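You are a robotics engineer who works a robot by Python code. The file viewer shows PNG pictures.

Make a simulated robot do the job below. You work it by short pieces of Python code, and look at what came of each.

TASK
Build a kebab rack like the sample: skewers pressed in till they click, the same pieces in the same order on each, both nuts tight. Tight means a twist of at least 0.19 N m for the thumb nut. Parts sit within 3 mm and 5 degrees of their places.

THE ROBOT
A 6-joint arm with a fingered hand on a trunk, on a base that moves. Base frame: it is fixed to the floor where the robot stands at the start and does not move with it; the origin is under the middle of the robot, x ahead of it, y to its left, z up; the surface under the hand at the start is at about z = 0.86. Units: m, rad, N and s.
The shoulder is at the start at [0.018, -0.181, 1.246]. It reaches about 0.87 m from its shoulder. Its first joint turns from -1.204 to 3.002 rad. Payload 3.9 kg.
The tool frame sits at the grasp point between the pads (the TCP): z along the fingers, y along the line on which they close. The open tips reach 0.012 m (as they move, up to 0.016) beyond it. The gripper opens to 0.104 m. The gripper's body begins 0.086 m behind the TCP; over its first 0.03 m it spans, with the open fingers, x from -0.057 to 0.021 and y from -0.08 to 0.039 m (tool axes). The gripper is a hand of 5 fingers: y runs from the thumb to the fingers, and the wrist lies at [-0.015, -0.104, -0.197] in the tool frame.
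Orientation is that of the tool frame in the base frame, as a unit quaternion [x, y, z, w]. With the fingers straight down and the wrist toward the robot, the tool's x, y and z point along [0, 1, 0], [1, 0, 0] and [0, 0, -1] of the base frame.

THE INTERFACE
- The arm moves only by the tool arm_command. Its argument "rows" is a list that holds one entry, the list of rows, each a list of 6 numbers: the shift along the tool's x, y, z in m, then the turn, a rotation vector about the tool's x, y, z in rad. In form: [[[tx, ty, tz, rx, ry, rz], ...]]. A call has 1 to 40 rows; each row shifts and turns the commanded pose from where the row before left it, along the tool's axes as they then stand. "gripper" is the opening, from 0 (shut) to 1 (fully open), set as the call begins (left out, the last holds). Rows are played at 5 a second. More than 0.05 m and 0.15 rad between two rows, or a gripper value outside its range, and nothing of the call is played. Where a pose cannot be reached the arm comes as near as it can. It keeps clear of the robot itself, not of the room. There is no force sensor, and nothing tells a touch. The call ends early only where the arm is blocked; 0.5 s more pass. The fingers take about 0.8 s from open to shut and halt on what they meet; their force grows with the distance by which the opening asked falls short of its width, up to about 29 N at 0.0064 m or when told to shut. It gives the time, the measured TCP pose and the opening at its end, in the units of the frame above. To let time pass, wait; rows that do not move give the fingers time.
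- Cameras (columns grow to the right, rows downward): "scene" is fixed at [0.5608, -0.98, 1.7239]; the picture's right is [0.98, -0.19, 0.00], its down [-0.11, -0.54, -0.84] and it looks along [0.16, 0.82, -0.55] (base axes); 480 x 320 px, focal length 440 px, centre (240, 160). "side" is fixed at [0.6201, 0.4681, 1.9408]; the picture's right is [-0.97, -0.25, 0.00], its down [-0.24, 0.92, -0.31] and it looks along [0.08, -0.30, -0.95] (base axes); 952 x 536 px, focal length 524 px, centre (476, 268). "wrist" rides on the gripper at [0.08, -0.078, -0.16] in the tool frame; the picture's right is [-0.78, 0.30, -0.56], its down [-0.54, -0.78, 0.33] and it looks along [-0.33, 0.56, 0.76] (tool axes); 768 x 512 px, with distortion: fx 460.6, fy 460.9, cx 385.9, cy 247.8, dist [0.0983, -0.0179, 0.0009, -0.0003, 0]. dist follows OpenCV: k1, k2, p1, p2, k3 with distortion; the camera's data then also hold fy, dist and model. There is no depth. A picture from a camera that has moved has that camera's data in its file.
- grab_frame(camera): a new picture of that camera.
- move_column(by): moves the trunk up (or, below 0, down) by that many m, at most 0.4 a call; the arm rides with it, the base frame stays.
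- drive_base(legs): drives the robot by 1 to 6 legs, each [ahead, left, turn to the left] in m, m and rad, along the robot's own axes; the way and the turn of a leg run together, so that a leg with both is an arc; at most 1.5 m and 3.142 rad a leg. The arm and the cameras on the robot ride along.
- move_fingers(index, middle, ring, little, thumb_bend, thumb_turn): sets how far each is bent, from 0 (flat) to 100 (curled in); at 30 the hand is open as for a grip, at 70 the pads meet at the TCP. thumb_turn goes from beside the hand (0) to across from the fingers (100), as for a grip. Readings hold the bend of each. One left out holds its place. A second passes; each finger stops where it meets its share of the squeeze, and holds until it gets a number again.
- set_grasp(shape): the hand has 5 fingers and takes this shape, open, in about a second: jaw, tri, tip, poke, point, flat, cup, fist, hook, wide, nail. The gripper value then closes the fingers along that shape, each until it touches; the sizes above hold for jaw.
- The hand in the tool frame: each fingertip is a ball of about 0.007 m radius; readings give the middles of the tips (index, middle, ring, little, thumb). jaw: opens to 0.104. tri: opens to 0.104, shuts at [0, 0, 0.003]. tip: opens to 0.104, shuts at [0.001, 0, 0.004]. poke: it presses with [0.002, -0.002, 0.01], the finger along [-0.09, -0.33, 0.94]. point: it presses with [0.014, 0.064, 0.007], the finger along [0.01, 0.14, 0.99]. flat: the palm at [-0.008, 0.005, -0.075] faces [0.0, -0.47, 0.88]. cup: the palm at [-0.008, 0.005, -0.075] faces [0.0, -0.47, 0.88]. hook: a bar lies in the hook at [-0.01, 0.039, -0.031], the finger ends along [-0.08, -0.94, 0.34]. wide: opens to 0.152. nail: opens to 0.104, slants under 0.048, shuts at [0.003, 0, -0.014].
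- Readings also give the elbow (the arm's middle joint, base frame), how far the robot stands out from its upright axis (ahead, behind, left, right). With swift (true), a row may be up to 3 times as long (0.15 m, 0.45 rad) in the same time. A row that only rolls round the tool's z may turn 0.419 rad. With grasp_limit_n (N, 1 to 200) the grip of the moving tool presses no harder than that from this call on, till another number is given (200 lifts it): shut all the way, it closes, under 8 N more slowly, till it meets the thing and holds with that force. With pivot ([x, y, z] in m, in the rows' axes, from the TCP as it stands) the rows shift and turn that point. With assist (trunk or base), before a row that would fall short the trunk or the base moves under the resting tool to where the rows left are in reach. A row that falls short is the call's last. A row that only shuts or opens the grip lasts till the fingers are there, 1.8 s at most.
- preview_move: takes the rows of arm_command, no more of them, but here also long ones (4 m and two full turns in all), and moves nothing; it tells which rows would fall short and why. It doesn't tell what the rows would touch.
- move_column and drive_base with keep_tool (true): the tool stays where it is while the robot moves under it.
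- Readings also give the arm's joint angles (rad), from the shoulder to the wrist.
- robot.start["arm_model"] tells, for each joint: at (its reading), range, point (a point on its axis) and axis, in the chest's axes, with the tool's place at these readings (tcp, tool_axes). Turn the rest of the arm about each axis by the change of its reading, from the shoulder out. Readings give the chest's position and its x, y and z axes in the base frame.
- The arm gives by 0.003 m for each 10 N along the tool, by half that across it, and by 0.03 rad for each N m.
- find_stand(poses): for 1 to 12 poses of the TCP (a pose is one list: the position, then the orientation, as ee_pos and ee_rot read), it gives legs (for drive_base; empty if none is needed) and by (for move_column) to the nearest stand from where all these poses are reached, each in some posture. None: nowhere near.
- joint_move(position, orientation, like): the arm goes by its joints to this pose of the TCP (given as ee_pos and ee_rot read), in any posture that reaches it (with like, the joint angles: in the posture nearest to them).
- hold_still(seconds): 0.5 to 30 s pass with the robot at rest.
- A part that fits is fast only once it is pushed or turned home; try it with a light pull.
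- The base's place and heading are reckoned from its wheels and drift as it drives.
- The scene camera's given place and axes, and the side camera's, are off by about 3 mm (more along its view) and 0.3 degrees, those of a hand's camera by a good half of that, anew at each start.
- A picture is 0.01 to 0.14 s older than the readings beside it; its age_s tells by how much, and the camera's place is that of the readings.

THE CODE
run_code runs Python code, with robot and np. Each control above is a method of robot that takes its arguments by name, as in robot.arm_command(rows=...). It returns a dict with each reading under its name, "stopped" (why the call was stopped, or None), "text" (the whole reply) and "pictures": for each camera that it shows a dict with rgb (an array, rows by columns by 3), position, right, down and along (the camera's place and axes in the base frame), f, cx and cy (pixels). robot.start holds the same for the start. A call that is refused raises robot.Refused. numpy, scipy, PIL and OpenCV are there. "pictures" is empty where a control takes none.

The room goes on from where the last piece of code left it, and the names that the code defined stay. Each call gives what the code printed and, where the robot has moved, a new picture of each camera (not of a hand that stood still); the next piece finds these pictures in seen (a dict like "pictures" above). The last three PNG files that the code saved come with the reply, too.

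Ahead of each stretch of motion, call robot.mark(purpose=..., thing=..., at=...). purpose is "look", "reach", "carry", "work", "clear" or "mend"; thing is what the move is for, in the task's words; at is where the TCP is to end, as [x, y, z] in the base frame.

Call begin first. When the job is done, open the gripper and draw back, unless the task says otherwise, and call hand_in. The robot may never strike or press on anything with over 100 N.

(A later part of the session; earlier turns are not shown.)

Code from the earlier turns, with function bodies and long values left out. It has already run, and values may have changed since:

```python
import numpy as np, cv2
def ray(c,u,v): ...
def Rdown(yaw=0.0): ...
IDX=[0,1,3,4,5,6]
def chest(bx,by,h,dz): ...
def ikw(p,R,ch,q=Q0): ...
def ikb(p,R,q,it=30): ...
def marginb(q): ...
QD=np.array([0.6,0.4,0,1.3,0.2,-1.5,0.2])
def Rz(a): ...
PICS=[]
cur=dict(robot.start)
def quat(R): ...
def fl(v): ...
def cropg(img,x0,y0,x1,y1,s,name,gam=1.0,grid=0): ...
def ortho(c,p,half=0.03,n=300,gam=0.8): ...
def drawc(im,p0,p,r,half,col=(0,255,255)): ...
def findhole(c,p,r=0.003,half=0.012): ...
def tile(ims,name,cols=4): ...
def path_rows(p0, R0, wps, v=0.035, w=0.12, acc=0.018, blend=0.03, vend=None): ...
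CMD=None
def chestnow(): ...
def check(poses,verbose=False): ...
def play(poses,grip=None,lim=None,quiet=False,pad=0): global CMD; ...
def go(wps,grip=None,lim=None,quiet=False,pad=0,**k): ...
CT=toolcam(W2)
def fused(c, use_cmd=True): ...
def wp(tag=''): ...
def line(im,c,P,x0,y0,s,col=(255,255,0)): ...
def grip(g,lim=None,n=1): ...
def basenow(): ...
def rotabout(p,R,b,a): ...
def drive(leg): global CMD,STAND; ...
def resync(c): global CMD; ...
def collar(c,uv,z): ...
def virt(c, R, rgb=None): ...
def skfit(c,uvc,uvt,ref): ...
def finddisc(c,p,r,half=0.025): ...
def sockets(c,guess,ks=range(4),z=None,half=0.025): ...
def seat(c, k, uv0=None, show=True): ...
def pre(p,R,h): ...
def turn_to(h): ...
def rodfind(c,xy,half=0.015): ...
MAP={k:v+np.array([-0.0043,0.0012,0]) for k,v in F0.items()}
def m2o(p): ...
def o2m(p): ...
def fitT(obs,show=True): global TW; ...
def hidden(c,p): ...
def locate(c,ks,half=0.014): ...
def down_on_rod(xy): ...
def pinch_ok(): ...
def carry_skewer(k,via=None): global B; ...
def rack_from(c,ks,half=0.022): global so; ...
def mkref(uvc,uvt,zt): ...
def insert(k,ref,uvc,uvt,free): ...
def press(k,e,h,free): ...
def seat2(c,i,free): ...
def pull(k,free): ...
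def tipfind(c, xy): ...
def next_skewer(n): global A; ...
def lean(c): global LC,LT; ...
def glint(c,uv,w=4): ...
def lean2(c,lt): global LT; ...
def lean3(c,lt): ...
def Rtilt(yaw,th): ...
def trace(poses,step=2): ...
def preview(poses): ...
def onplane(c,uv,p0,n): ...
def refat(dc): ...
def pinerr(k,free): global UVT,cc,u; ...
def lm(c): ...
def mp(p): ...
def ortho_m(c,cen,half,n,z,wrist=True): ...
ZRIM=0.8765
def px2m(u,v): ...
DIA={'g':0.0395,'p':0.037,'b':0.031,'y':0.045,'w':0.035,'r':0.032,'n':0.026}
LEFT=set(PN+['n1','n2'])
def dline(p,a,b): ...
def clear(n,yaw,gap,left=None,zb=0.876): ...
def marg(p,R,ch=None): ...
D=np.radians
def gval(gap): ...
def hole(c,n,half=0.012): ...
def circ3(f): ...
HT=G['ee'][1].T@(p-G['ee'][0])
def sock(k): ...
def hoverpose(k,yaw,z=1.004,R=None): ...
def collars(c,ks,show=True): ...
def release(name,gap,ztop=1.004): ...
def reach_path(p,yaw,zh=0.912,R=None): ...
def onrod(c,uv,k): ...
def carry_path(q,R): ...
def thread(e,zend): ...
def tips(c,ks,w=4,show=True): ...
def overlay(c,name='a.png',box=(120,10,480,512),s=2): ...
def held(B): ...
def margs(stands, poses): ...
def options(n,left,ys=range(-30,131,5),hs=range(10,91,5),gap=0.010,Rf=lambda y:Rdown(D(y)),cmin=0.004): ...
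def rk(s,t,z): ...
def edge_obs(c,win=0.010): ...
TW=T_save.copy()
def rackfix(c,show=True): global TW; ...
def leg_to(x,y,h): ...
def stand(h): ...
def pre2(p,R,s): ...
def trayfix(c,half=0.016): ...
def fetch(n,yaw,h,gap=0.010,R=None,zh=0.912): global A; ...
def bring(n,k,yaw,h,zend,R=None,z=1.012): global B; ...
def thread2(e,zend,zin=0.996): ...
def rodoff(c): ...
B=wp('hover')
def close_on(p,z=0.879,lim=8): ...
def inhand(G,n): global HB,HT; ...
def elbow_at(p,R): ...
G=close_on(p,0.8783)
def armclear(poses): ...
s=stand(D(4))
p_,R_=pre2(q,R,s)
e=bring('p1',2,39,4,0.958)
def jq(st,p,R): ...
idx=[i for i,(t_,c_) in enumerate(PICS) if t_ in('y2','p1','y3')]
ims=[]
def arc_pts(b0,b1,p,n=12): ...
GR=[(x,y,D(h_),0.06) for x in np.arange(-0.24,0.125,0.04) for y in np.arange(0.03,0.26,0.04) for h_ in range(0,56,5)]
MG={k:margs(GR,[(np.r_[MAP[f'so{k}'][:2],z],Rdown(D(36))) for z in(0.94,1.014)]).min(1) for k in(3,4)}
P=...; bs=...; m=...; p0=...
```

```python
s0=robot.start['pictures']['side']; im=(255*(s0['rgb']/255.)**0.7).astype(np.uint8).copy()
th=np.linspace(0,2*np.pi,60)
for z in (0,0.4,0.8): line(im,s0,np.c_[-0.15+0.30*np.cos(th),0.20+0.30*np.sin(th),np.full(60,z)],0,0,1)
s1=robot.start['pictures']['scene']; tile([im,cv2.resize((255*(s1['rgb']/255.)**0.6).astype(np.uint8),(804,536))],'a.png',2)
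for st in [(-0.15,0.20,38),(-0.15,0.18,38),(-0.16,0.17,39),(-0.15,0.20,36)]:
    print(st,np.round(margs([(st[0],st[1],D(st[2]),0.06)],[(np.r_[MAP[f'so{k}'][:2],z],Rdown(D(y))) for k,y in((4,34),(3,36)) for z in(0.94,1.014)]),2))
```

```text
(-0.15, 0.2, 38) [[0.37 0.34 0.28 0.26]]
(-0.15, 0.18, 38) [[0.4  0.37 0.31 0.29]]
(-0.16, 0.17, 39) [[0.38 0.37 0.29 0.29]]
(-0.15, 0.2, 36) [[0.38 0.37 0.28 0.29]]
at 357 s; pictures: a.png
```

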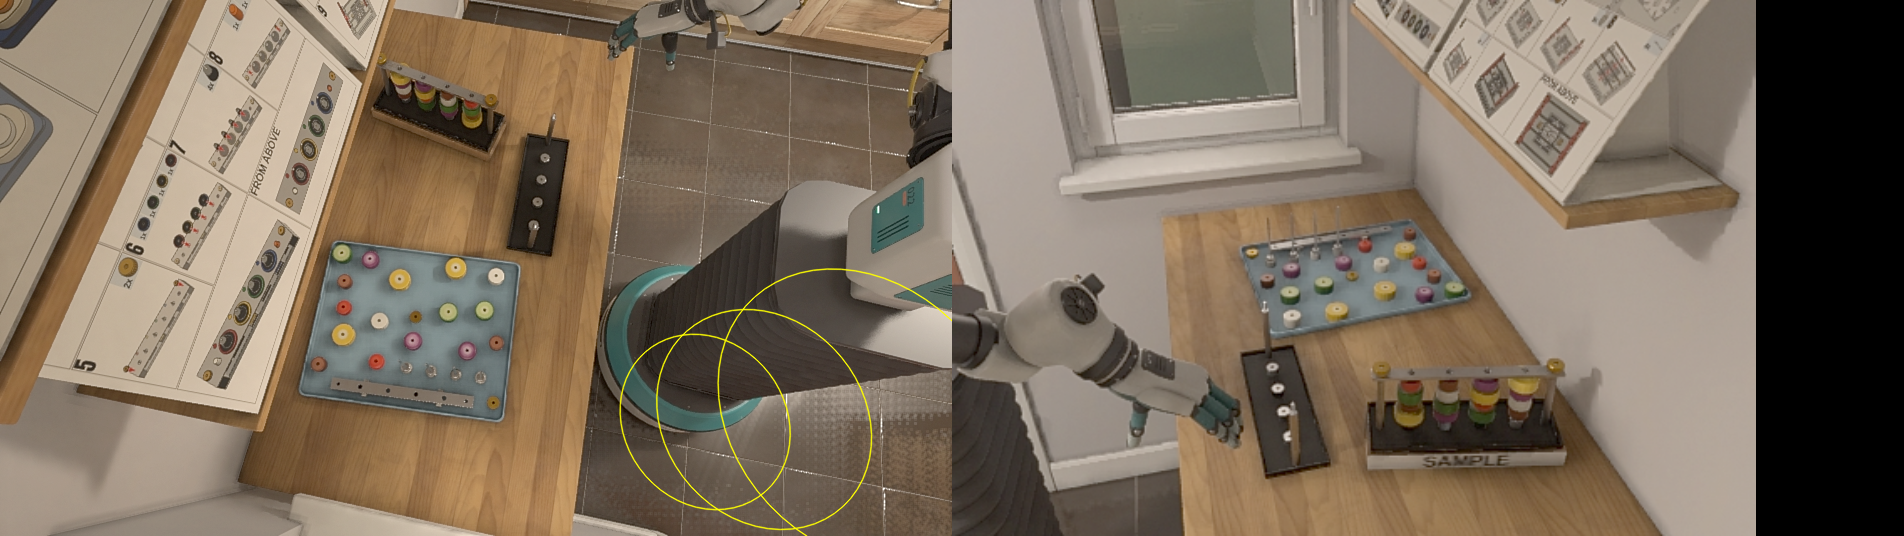

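```python
c=release('purple piece',0.046,1.014); cropg(c['rgb'],180,200,480,500,2,'a.png',0.7,20); rackfix(c)
n='g1'; R=Rdown(D(7)); MAP['g1'][2]=0.8835
robot.mark(purpose='reach',thing='green piece',at=fl(np.r_[m2o(MAP[n])[:2],0.879]))
drive(leg_to(*stand(D(60)))); A=resync(wp('turned')); obs=trayfix(A)
p=m2o(MAP[n])+[-0.003,0.002,0]; q=np.r_[p[:2],0.912]-R@np.array([0,0.0103,0])
poses=path_rows(*CMD,[(np.r_[q[:2],0.955],R),(q,R)],v=0.04,acc=0.012,blend=0.04)
print(check(poses)[0],armclear(poses)); preview(poses+[(np.r_[q[:2],0.886],R)])
play(poses,grip=gval(0.066)); A=wp(n); p,ok=hole(A,n); print(cur['fingertips'],cur['joint angles'])
```

```text
t=360.5 n=6 pos [ 0.6178 -0.0956  1.0144] err mm [ 0.4 -0.1  0.4] rot mrad [-2.  3.  4.] w 0.0459 marg 0.57
rack TW [-0.6 -0.6 12. ] inliers {'far': 20, 'near': 21, 'end1': 24} of 77
t 363.3 base [0.1171 0.2245 1.062 ] pos [0.6631 0.4679 1.0154] err [-1.1  0.4  1.4] rot [-5.  2. -5.]
TW [ 1.1 -0.8  8.8] {'h0': [0.4, -0.2], 'h1': [-0.3, 0.1]}
-1 0.1433815747298657
would fall short: row 7, 8 (row 7: the arm can't take that pose from this posture; short by 0.006 m and 0.017 rad; another posture of the arm reaches the last pose; with assist the robot looks for a place from which the rows are in reach)
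fingertips at the last pose, as now bent (base frame): [[1.005, 0.2, 0.883], [1.008, 0.182, 0.883], [0.974, 0.162, 0.943], [0.973, 0.151, 0.949], [0.947, 0.184, 0.884]]
Traceback (most recent call last):
  File "code155", line 8, in <module>
    play(poses,grip=gval(0.066)); A=wp(n); p,ok=hole(A,n); print(cur['fingertips'],cur['joint angles'])
    ~~~~^^^^^^^^^^^^^^^^^^^^^^^^
  File "code16", line 44, in play
    if m<0.02: raise RuntimeError(f'model says out of reach {m} {q}')
               ^^^^^^^^^^^^^^^^^^^^^^^^^^^^^^^^^^^^^^^^^^^^^^^^^^^^^^
RuntimeError: model says out of reach -1 [-0.3533  1.502   0.      1.7535  1.1833 -0.6134  0.4021]
at 363 s; pictures: scene, wrist, side, a.png
```

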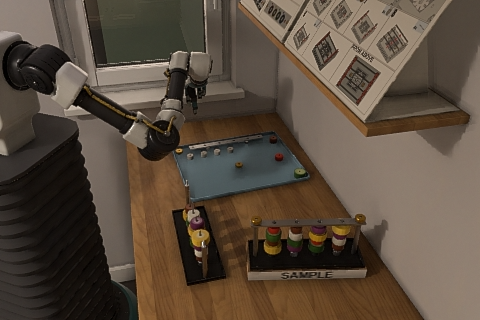

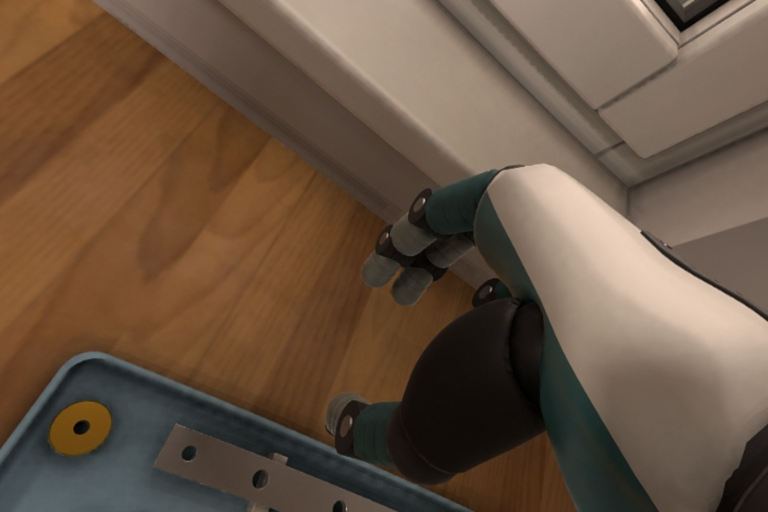

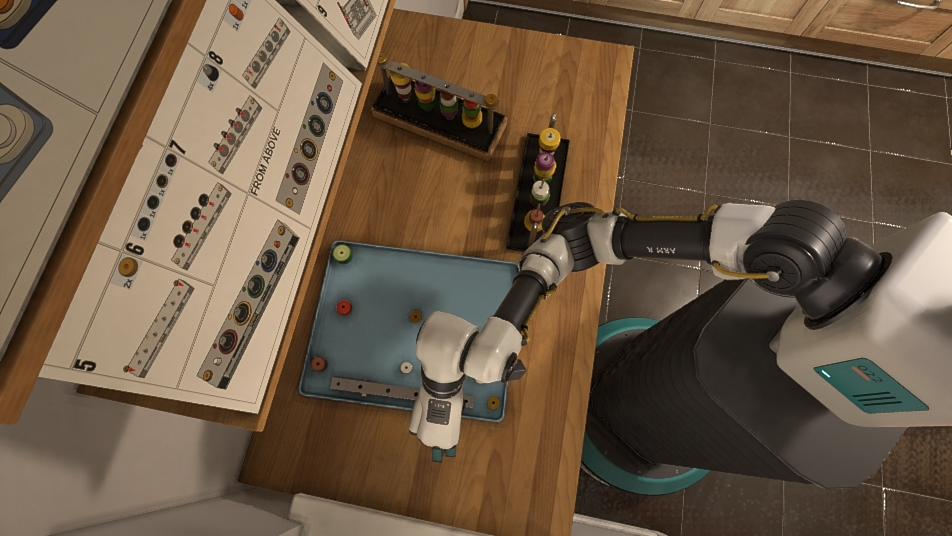

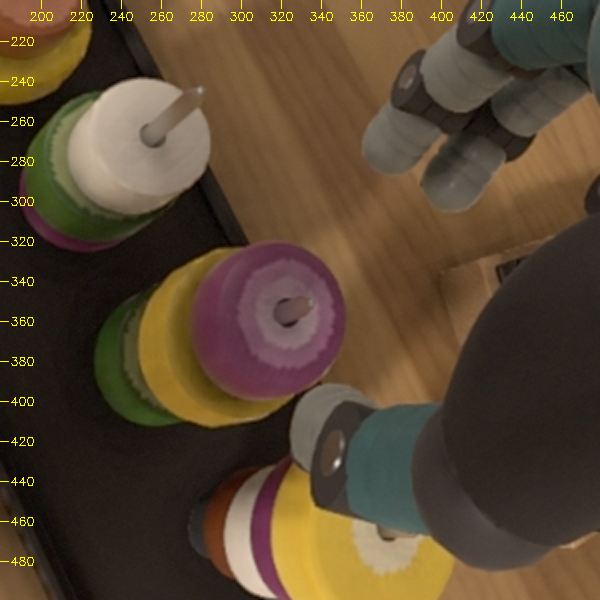

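```python
def pathsv(poses):
    ch=chestnow(); q=np.array(cur['joint angles'])[None]; out=[]
    for p_,R_ in poses:
        q,ok,sv=ikb((ch[1].T@(p_-ch[0]))[None],(ch[1].T@R_)[None],q,12); out.append(round(float(min(marginb(q)[0],sv[0]*6)) if ok[0] else -1,2))
    return out
poses=path_rows(*CMD,[(np.array([0.885,0.33,0.955]),Rdown(D(40))),(np.r_[q[:2],0.94],R),(q,R)],v=0.04,acc=0.012,blend=0.05)
m=pathsv(poses+[(np.r_[q[:2],0.886],R)]); print(m,armclear(poses)); assert min(m)>0.17
preview(poses+[(np.r_[q[:2],0.886],R)])
play(poses,grip=gval(0.066)); A=wp(n); p,ok=hole(A,n); print(cur['fingertips'],cur['joint angles'])
```

```text
[0.45, 0.43, 0.4, 0.38, 0.36, 0.36, 0.37, 0.38, 0.39, 0.38, 0.35, 0.33, 0.3, 0.27, 0.24, 0.23, 0.17] 0.14335892430696467
Traceback (most recent call last):
  File "code156", line 7, in <module>
    m=pathsv(poses+[(np.r_[q[:2],0.886],R)]); print(m,armclear(poses)); assert min(m)>0.17
                                                                               ^^^^^^^^^^^
AssertionError
at 363 s; pictures: none, as the robot has not moved
```

```python
preview(poses+[(np.r_[q[:2],0.886],R)])
play(poses,grip=gval(0.066)); A=wp(n); p,ok=hole(A,n); print(cur['fingertips'],cur['joint angles'],cur['chest position'])
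```

```text
every row is in reach
fingertips at the last pose, as now bent (base frame): [[1.005, 0.2, 0.883], [1.009, 0.182, 0.883], [0.974, 0.162, 0.943], [0.973, 0.151, 0.949], [0.947, 0.184, 0.884]]
t=367.7 n=16 pos [0.9779 0.187  0.9139] err mm [ 0.9 -0.1  1.9] rot mrad [-3.  3.  2.] w 0.0641 marg 0.6
g1 hole [0.9884 0.1885 0.8835] vs map mm [-1.8  2.1] r 3.5 0.02
[[0.0101, 0.0396, 0.003], [-0.0078, 0.0407, 0.004], [-0.0251, -0.0073, -0.0559], [-0.0358, -0.0091, -0.062], [-0.0006, -0.0413, 0.0021]] [0.38, 0.967, 0.0, 0.829, 0.609, -0.881, 0.447] [0.1073, 0.2023, 1.3085]
at 368 s; pictures: scene, wrist, side
```

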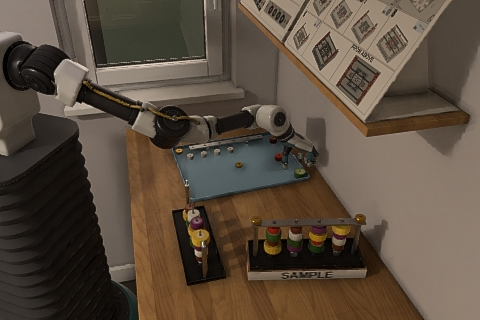

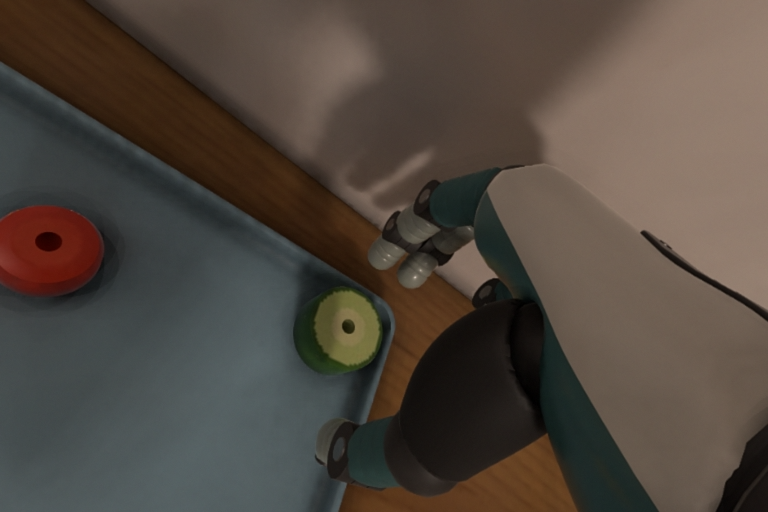

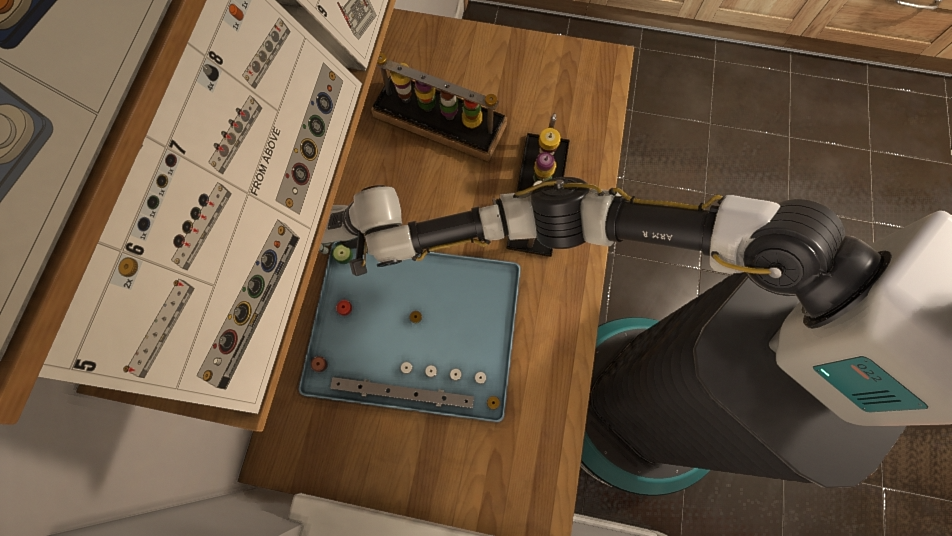

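```python
pe,Re=A['ee']; print(Re.T@(p-pe),pe,CMD[0])
q=CMD[0]+(np.r_[p[:2],0]-Re@np.array([0.0008,0.0102,0])-pe)*[1,1,0]; q[2]=0.887+0.6*(CMD[0][2]-pe[2])
go([(np.r_[q[:2],0.9],CMD[1]),(q,CMD[1])],v=0.010,acc=0.005,blend=0.004)
robot.mark(purpose='work',thing='green piece',at=fl(q))
grip(gval(0.046),n=2); A=wp('raked'); p2_,ok=hole(A,'g1',0.016); print(A['ee'][1].T@(p2_-A['ee'][0]),cur['fingertips'])
cropg(A['rgb'],260,220,480,450,3,'a.png',0.7,20);
```

```text
[0.0005 0.0101 0.0306] [0.9784 0.1868 0.9141] [0.977  0.1871 0.912 ]
t=368.7 n=4 pos [0.9794 0.1882 0.888 ] err mm [2.5 1.4 2.2] rot mrad [-3. -0.  4.] w 0.064 marg 0.58
t 370.2 w 0.0455 [53.0, 53.0, 95.0, 96.0, 53.0, 100.0] [0.0085, 0.0299, 0.0034] [-0.0095, 0.0303, 0.0037] [-0.0011, -0.0306, 0.0032] err [1.  1.4 1.2]
g1 hole [0.9788 0.1879 0.8835] vs map mm [-11.4   1.5] r 3.52 0.03
[0.0002 0.0009 0.0029] [[0.0085, 0.0299, 0.0034], [-0.0095, 0.0303, 0.0037], [-0.0251, -0.0073, -0.0559], [-0.0375, -0.008, -0.0615], [-0.0011, -0.0306, 0.0032]]
at 370 s; pictures: scene, wrist, side, a.png
```

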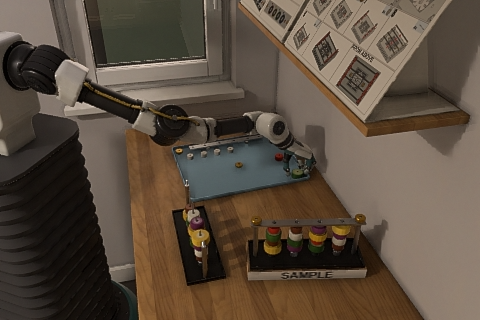

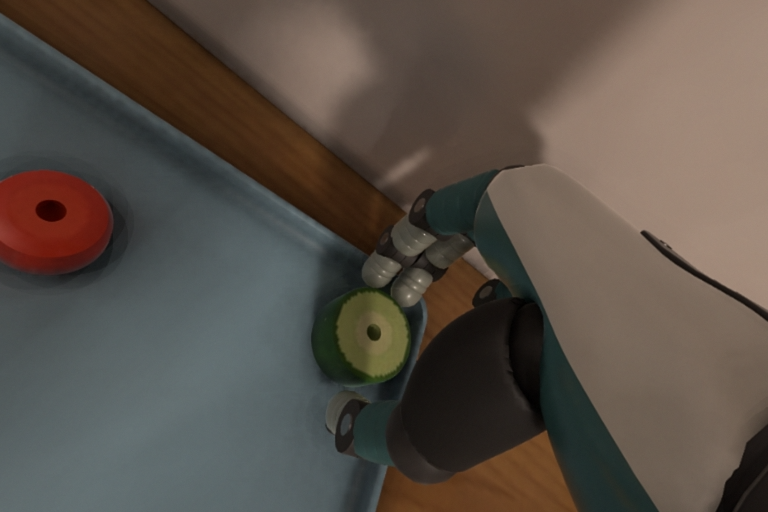

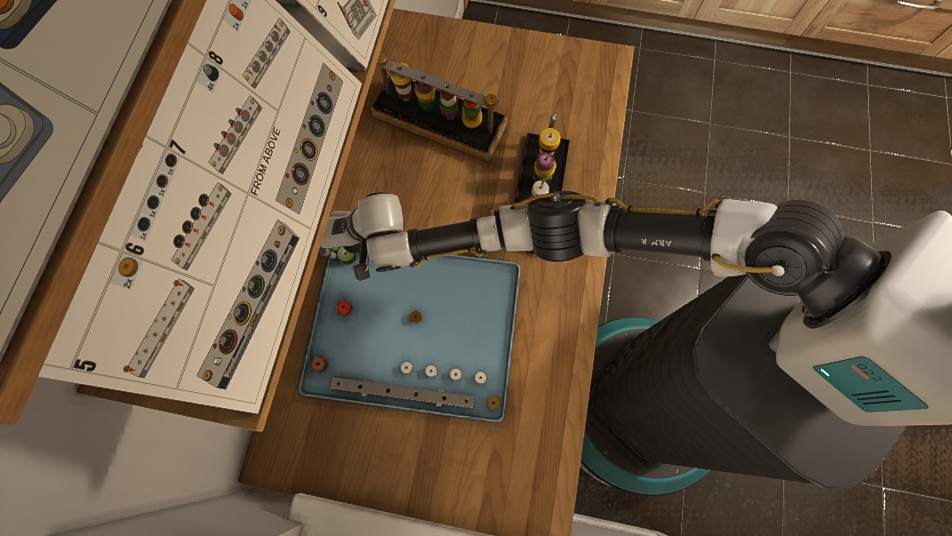

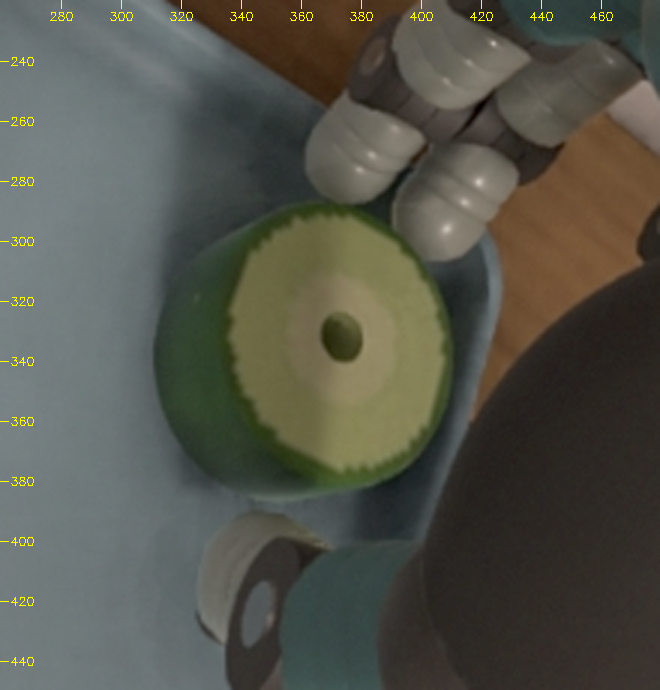

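```python
robot.mark(purpose='reach',thing='green piece',at=fl(CMD[0]-[0.002,0,0.008]))
go([(CMD[0]-CMD[1]@np.array([0,0.002,0])-[0,0,0.003],CMD[1]),(CMD[0]-CMD[1]@np.array([0,0.002,0])-[0,0,0.0078],CMD[1])],v=0.005,acc=0.004,blend=0.001)
grip(0,8); G=wp('grasp'); inhand(G,'g1')
SB=np.array([-0.15,0.18,D(38)])
def sback(): return np.r_[m2o(np.r_[SB[:2],0])[:2],SB[2]+TW[2]]
q,R=hoverpose(4,34,1.014); s=sback(); p_,R_=pre2(q,R,s); p0=CMD[0]
poses=path_rows(*CMD,[(p0+[-0.004,0.002,0.05],CMD[1]),(p_,R_)],v=0.035,acc=0.012,blend=0.04); print(p_,pathsv(poses),armclear(poses)); preview(poses)
P,bs=arc_pts(basenow(),s,p_); print(np.round(P[:,:2],3).tolist(),np.round(bs[:,:2],3).tolist(),leg_to(*s))
```

```text
t=371.0 n=3 pos [0.9763 0.1868 0.8807] err mm [1.3 0.3 2.7] rot mrad [-4. -2.  4.] w 0.045 marg 0.56
t 372.2 w 0.0364 [57.0, 58.0, 97.0, 98.0, 55.0, 100.0] [0.0094, 0.0255, 0.0025] [-0.0084, 0.0229, 0.004] [0.0, -0.0251, 0.0021] err [ 0.3  1.  -1. ]
in tool [ 0.0015 -0.0011 -0.0057] -> [ 0.0022 -0.0019 -0.0072] r 3.52 0.03 fingers [0.004  0.0003] 0.0187 bottom 0.0126
Traceback (most recent call last):
  File "code159", line 3, in <module>
    grip(0,8); G=wp('grasp'); inhand(G,'g1')
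                              ~~~~~~^^^^^^^^
  File "code132", line 7, in inhand
    assert abs(rr-0.0035)<0.0004 and np.linalg.norm(H0[:2]-cf-[0.0005,-0.002])<0.003 and rf>DIA[n[0]]/2-0.0045
           ^^^^^^^^^^^^^^^^^^^^^^^^^^^^^^^^^^^^^^^^^^^^^^^^^^^^^^^^^^^^^^^^^^^^^^^^^^^^^^^^^^^^^^^^^^^^^^^^^^^
AssertionError
at 372 s; pictures: scene, wrist, side
```

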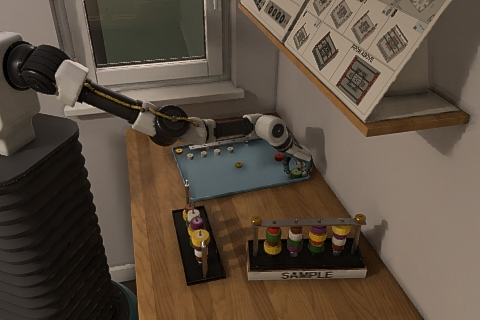

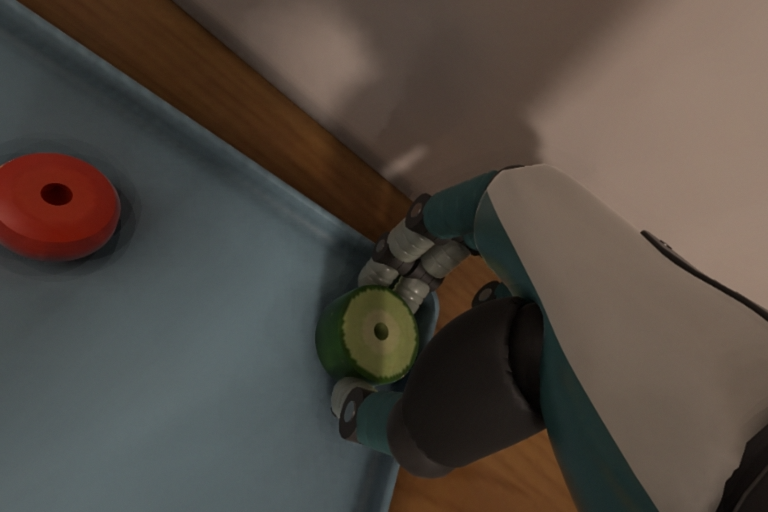

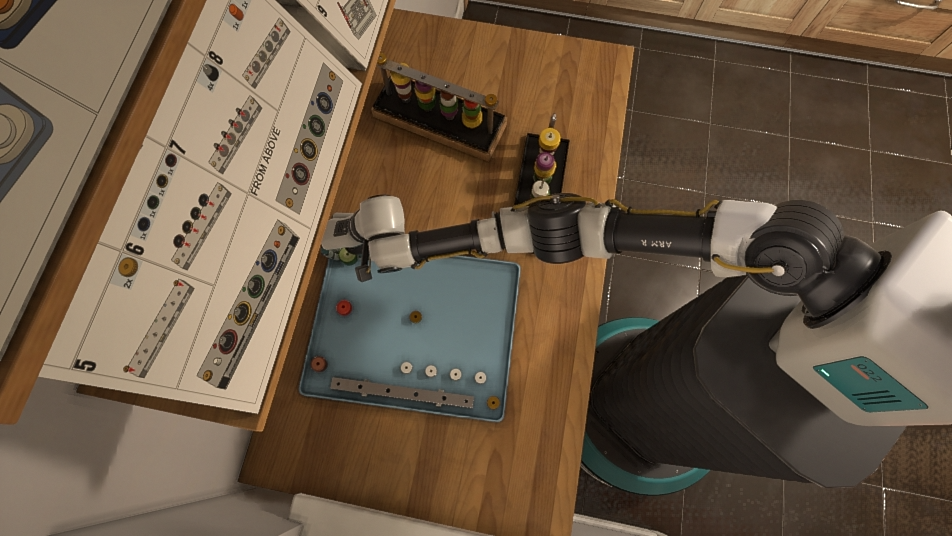

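```python
def inhand(G,n):
    global HT,HB
    p0,R=G['ee']; g=p0+R@np.array([0,-0.0025,0]); g[2]=MAP[n][2]
    p,rr,e=findhole(G,g,0.0035,0.011); H0=R.T@(p-p0); f=np.array(cur['fingertips']); a=(f[0,1]+f[1,1])/2-f[4,1]; w=(f[0,0]-f[1,0])/2; rho=(a*a+w*w)/(2*a)
    cf=np.array([(f[0,0]+f[1,0])/2,f[4,1]+rho]); d=H0-CT['position']; d/=d[2]; W=np.array([1/0.0013**2,1/0.0008**2])
    dz=((cf+[0.00045,-0.002]-H0[:2])*W)@d[:2]/(W@d[:2]**2+1/0.001**2); HT=H0+d*dz; HB=p0[2]-0.8652
    print('in tool',H0,'->',HT,'r',round(rr*1000,2),round(e,2),'fingers',cf,round(rho-0.007,4),'bottom',round(HB,4)); LEFT.discard(n)
    assert abs(rr-0.0035)<0.0004 and np.linalg.norm(H0[:2]-cf-[0.0005,-0.002])<0.0035 and rho-0.007>DIA[n[0]]/2-0.0045
inhand(G,'g1')
SB=np.array([-0.15,0.18,D(38)])
def sback(): return np.r_[m2o(np.r_[SB[:2],0])[:2],SB[2]+TW[2]]
q,R=hoverpose(4,34,1.014); s=sback(); p_,R_=pre2(q,R,s); p0=CMD[0]
poses=path_rows(*CMD,[(p0+[-0.004,0.002,0.05],CMD[1]),(p_,R_)],v=0.035,acc=0.012,blend=0.04); print(p_,pathsv(poses),armclear(poses)); preview(poses)
P,bs=arc_pts(basenow(),s,p_); print(np.round(P[:,:2],3).tolist(),np.round(bs[:,:2],3).tolist(),leg_to(*s))
```

```text
in tool [ 0.0015 -0.0011 -0.0057] -> [ 0.0016 -0.0012 -0.0058] r 3.52 0.03 fingers [0.0005 0.0004] 0.0185 bottom 0.0126
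[0.8815 0.3585 1.014 ] [0.22, 0.26, 0.29, 0.3, 0.31, 0.31, 0.32, 0.33, 0.34, 0.36, 0.36] 0.15836501112526902
every row is in reach
fingertips at the last pose, as now bent (base frame): [[0.888, 0.385, 1.012], [0.902, 0.373, 1.011], [0.899, 0.34, 1.073], [0.907, 0.333, 1.079], [0.868, 0.338, 1.013]]
[[0.882, 0.358], [0.863, 0.323], [0.842, 0.288], [0.821, 0.254], [0.799, 0.221], [0.775, 0.188], [0.75, 0.156], [0.724, 0.126], [0.697, 0.096], [0.669, 0.067], [0.64, 0.039], [0.61, 0.012]] [[0.117, 0.224], [0.094, 0.216], [0.07, 0.208], [0.047, 0.201], [0.023, 0.195], [-0.001, 0.19], [-0.026, 0.186], [-0.05, 0.183], [-0.075, 0.18], [-0.099, 0.178], [-0.124, 0.177], [-0.148, 0.177]] [-0.2092  0.1729 -0.388 ]
at 372 s; pictures: scene, wrist, side
```

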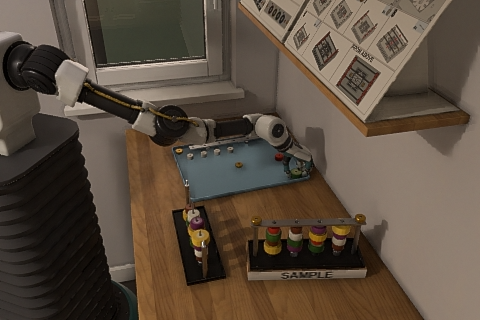

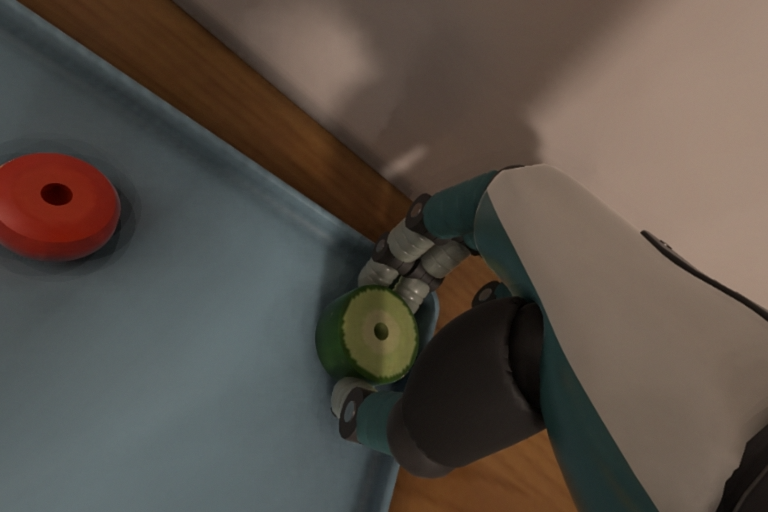

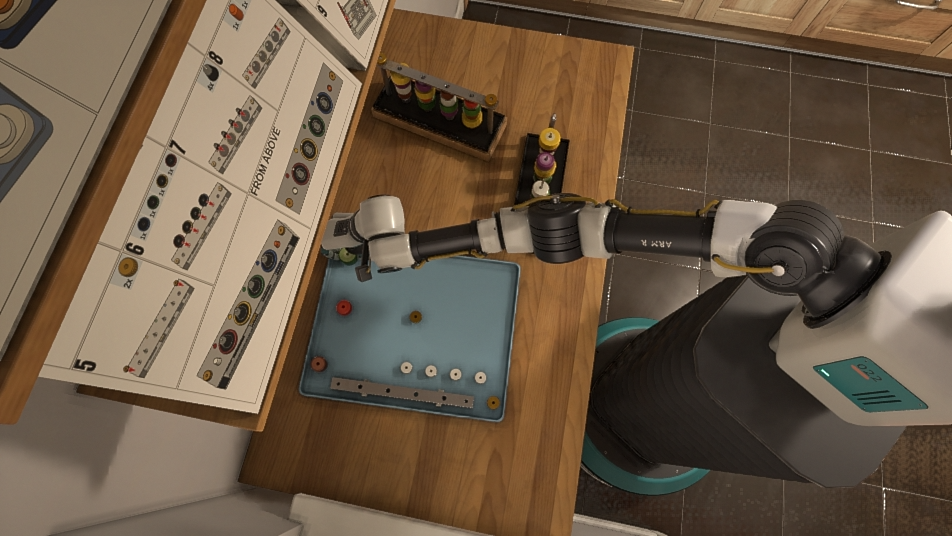

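```python
def finish_bring(k):
    global B
    B=resync(wp('hover')); rackfix(B); tips(B,[1,2,3,4],3); h_=held(B); e=sock(k)-h_; print('err mm',e[:2]*1000,cur['fingertips'][0],cur['fingertips'][4]); return e
robot.mark(purpose='carry',thing='green piece',at=fl(np.r_[q[:2],0.94]))
play(poses); drive(leg_to(*s)); e=finish_bring(4); overlay(B)
```

```text
t=375.0 n=11 pos [0.8802 0.359  1.014 ] err mm [-1.3  0.5  0. ] rot mrad [-1. -4.  1.] w 0.034 marg 0.68
t 377.5 base [-0.151   0.1818  0.672 ] pos [0.6039 0.0155 1.0164] err [-3.4 -1.1  2.4] rot [-1. -2.  1.]
rack TW [-1.6  0.3 16.7] inliers {'far': 9, 'near': 19, 'end1': 30} of 64
hole [0.6025 0.0165 1.0227] shift in hand mm [ 0.02 -0.18 -0.  ] 3.48 0.02
err mm [4.5198 1.9348] [0.0083, 0.0242, 0.0038] [-0.0006, -0.0242, 0.0028]
at 378 s; pictures: scene, wrist, side, a.png
```

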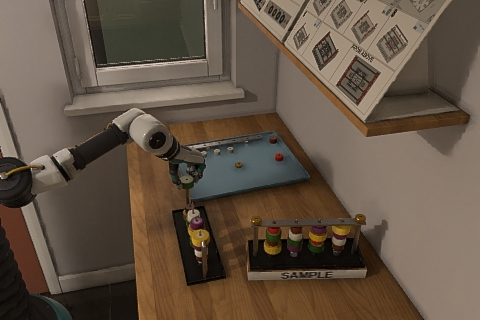

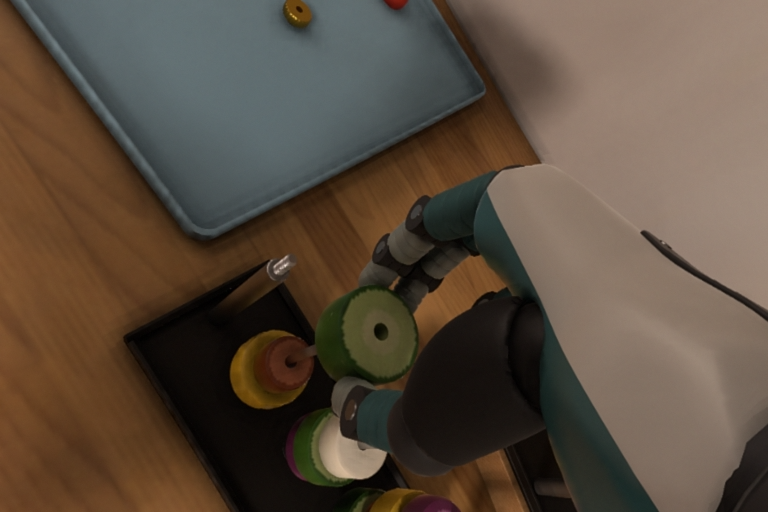

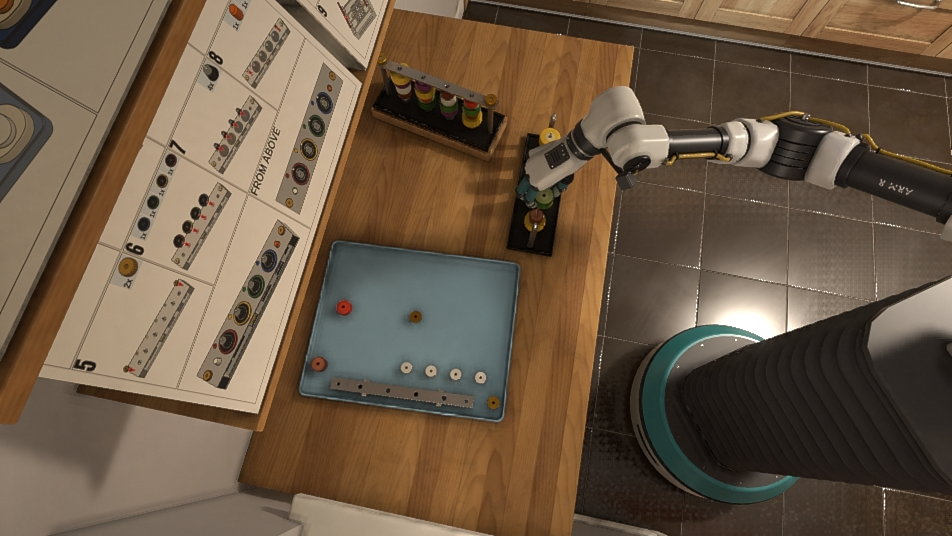

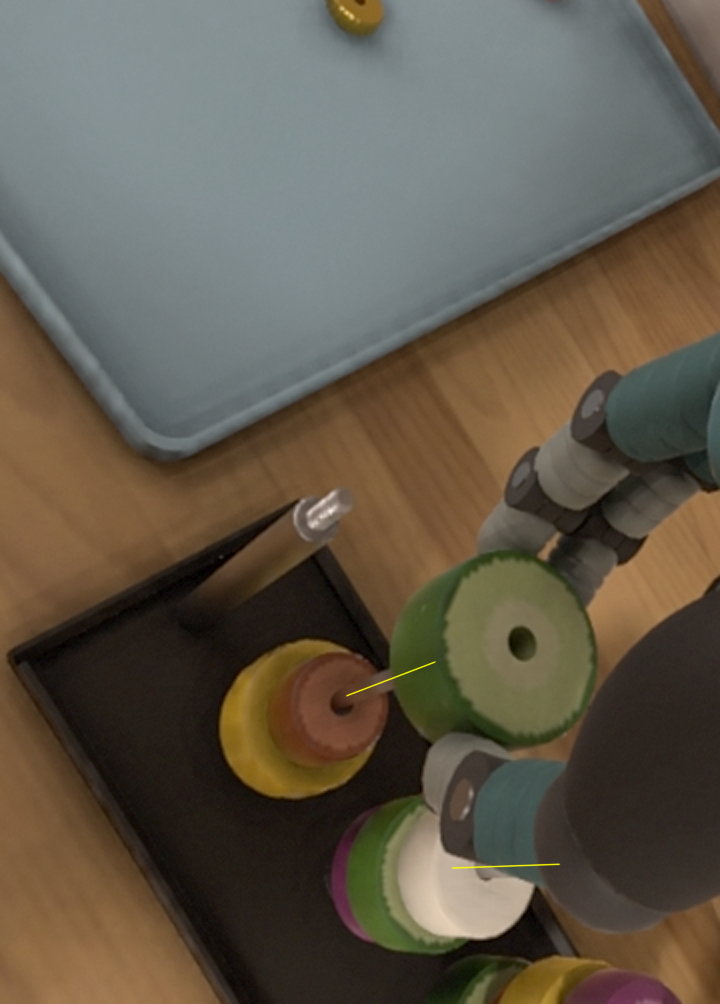

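```python
print(CMD[0]); c=thread2(e+[0,-0.0003,0],0.9415,0.996)
```

```text
[0.6046 0.016  1.0169]
t=380.4 n=9 pos [0.6095 0.0169 0.9397] err mm [ 0.4 -0.7 -1.8] rot mrad [2. 7. 1.] w 0.0342 marg 0.81
[[0.0083, 0.0242, 0.0038], [-0.0075, 0.0228, 0.0036], [-0.0254, -0.0048, -0.0653], [-0.037, -0.006, -0.0705], [-0.0006, -0.0242, 0.0028]] None
at 380 s; pictures: scene, wrist, side
```

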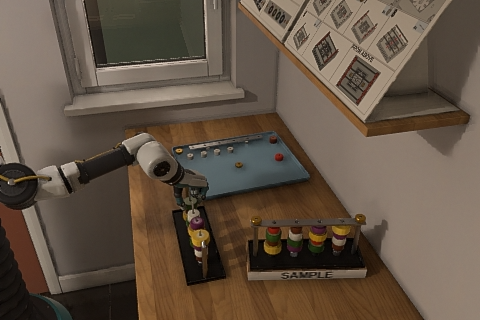

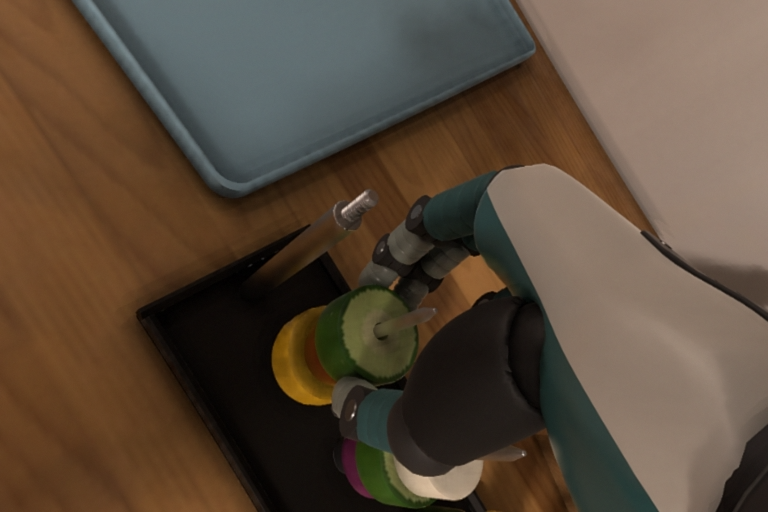

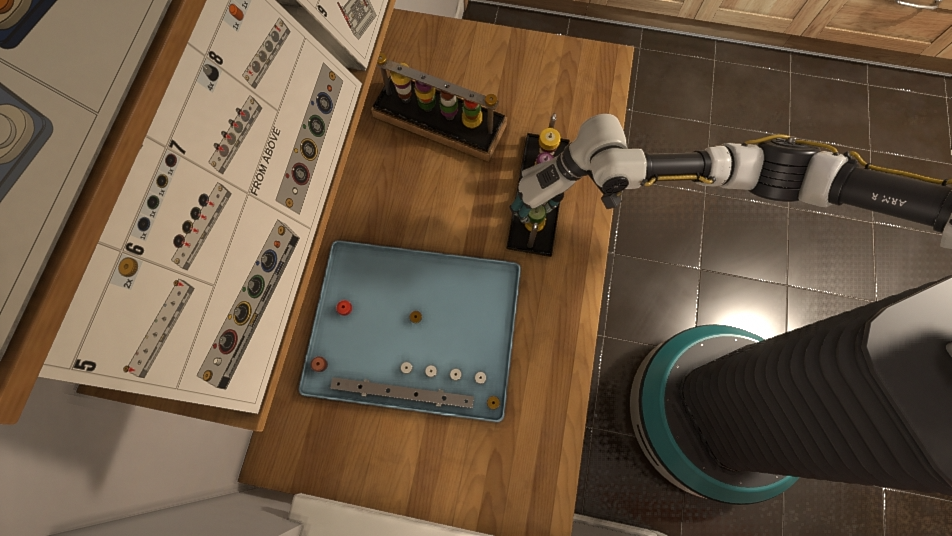

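```python
c=release('green piece',0.049,1.016); cropg(c['rgb'],180,200,480,500,2,'a.png',0.7,20); rackfix(c)
n='b3'; R=Rdown(D(8)); MAP['b3'][2]=0.8855
robot.mark(purpose='reach',thing='brown piece',at=fl(np.r_[m2o(MAP[n])[:2],0.879]))
s=stand(D(69)); print(np.round(arc_pts(basenow(),s,CMD[0])[0][::2],3).tolist())
drive(leg_to(*s)); A=resync(wp('turned')); obs=trayfix(A)
p=obs.get(n,m2o(MAP[n])); q=np.r_[p[:2],0.912]-R@np.array([0,0.0085,0])
poses=path_rows(*CMD,[(np.r_[q[:2],0.955],R),(q,R)],v=0.035,acc=0.012,blend=0.04)
m=pathsv(poses+[(np.r_[q[:2],0.879],R)]); print(m); assert min(m)>0.14
play(poses,grip=gval(0.054)); A=wp(n); p,ok=hole(A,n); print(cur['fingertips'],cur['joint angles']); pe,Re=A['ee']; print(Re.T@(p-pe),pe,CMD[0])
```

```text
t=382.9 n=7 pos [0.6088 0.0165 1.0123] err mm [-0.3 -1.1 -3.7] rot mrad [1. 5. 1.] w 0.0484 marg 0.81
rack TW [-2.4  0.2 15.9] inliers {'far': 9, 'near': 15, 'end1': 30} of 59
[[0.609, 0.018, 1.016], [0.671, 0.09, 1.016], [0.726, 0.168, 1.016], [0.773, 0.251, 1.016], [0.812, 0.339, 1.016], [0.842, 0.429, 1.016]]
t 385.3 base [0.1156 0.2303 1.21  ] pos [0.8564 0.4786 1.0125] err [ 4.  -0.2 -3.5] rot [-2.  6.  0.]
TW [ 0.7  0.7 14.4] {'h3': [0.0, 0.0], 'h4': [0.1, 0.0]}
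[0.37, 0.38, 0.38, 0.39, 0.4, 0.4, 0.4, 0.38, 0.36, 0.3, 0.26, 0.24, 0.07]
Traceback (most recent call last):
  File "code163", line 8, in <module>
    m=pathsv(poses+[(np.r_[q[:2],0.879],R)]); print(m); assert min(m)>0.14
                                                               ^^^^^^^^^^^
AssertionError
at 385 s; pictures: scene, wrist, side, a.png
```

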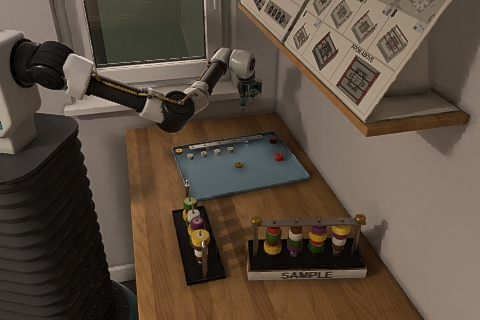

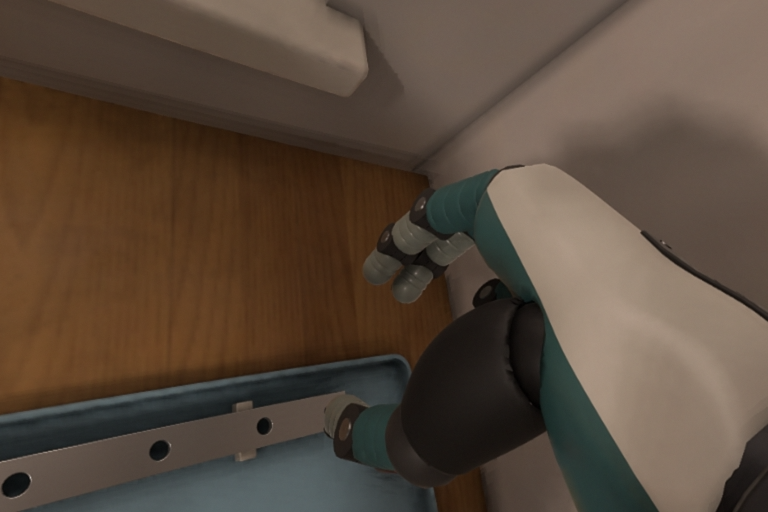

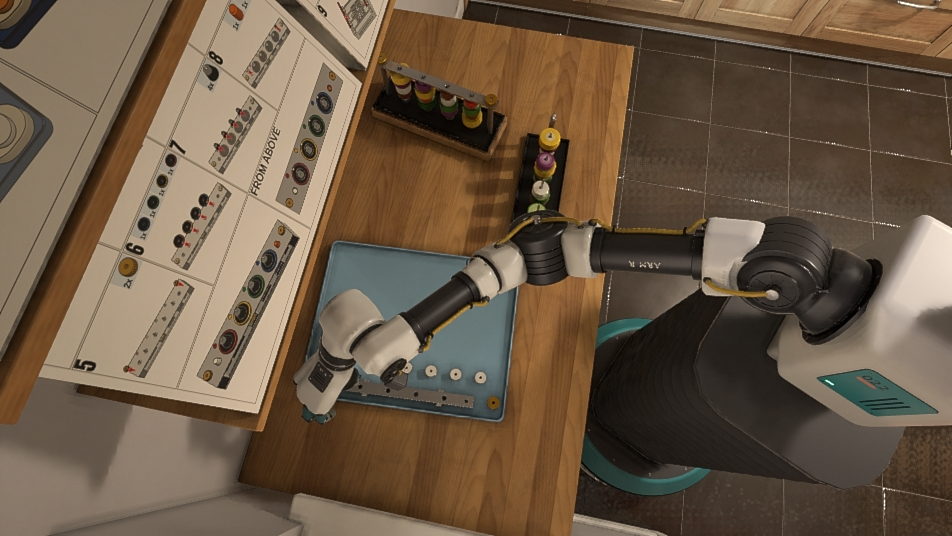

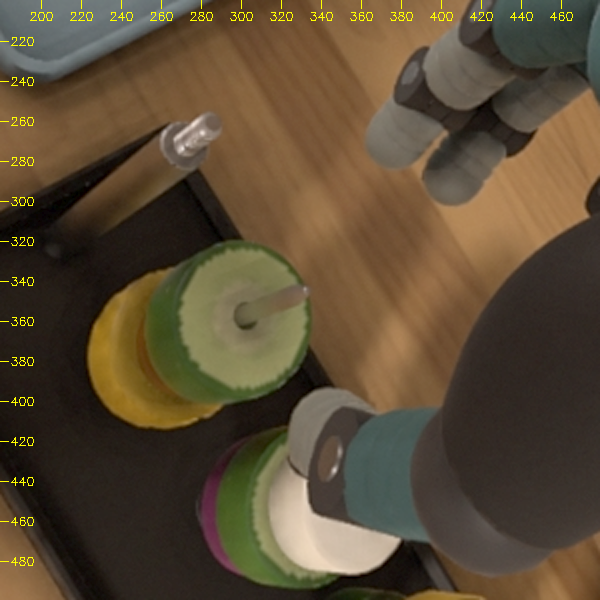

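```python
for yw in (8,14):
  for yc in (0.0085,0.018,0.024):
    R=Rdown(D(yw)); q=np.r_[p[:2],0.912]-R@np.array([0,yc,0]); print(yw,yc,pathsv([(np.r_[q[:2],z],R) for z in (0.95,0.912,0.888,0.880)]), ikw(np.r_[q[:2],0.880],R,chestnow(),QD.astype(float)))
```

```text
8 0.0085 [0.31, 0.24, 0.14, 0.09] (array([ 0.8298,  0.6747,  0.    ,  0.3617,  0.0854, -0.7617,  0.6163]), True)
8 0.018 [0.35, 0.31, 0.25, 0.22] (array([ 0.684 ,  0.6881,  0.    ,  0.5839,  0.134 , -0.8667,  0.6736]), True)
8 0.024 [0.38, 0.34, 0.29, 0.27] (array([ 0.6245,  0.6946,  0.    ,  0.6721,  0.1499, -0.9062,  0.703 ]), True)
14 0.0085 [0.31, 0.25, 0.16, 0.12] (array([ 0.7866,  0.6973,  0.    ,  0.4279,  0.2033, -0.7632,  0.4682]), True)
14 0.018 [0.35, 0.31, 0.26, 0.24] (array([ 0.6492,  0.7132,  0.    ,  0.6278,  0.239 , -0.8493,  0.5392]), True)
14 0.024 [0.38, 0.34, 0.3, 0.28] (array([ 0.5875,  0.7218,  0.    ,  0.7148,  0.2527, -0.8841,  0.5754]), True)
at 385 s; pictures: none, as the robot has not moved
```

```python
R=Rdown(D(9)); q=np.r_[p[:2],0.912]-R@np.array([0,0.020,0])
poses=path_rows(*CMD,[(np.r_[q[:2],0.955],R),(q,R)],v=0.035,acc=0.012,blend=0.04)
m=pathsv(poses+[(np.r_[q[:2],0.879],R)]); print(m); assert min(m)>0.18
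play(poses,grip=gval(0.076)); A=wp(n); p,ok=hole(A,n); print(cur['fingertips'],cur['joint angles']); pe,Re=A['ee']; print(Re.T@(p-pe),pe,CMD[0])
```

```text
[0.37, 0.37, 0.38, 0.39, 0.4, 0.4, 0.41, 0.4, 0.39, 0.36, 0.34, 0.32, 0.24]
t=388.5 n=12 pos [0.9361 0.4256 0.9109] err mm [-0.3  0.9 -1.1] rot mrad [-1. -4.  4.] w 0.0738 marg 0.75
b3 hole [0.9529 0.4306 0.8855] vs map mm [-3.2  2.8] r 3.42 0.02
[[0.0092, 0.0452, 0.0045], [-0.008, 0.0444, 0.0042], [-0.0258, -0.0069, -0.055], [-0.0375, -0.0082, -0.0617], [0.0003, -0.0462, 0.0028]] [0.581, 0.74, 0.0, 0.826, 0.206, -1.016, 0.688]
[0.0032 0.0174 0.0259] [0.9361 0.4247 0.9114] [0.9364 0.4247 0.912 ]
at 389 s; pictures: scene, wrist, side
```

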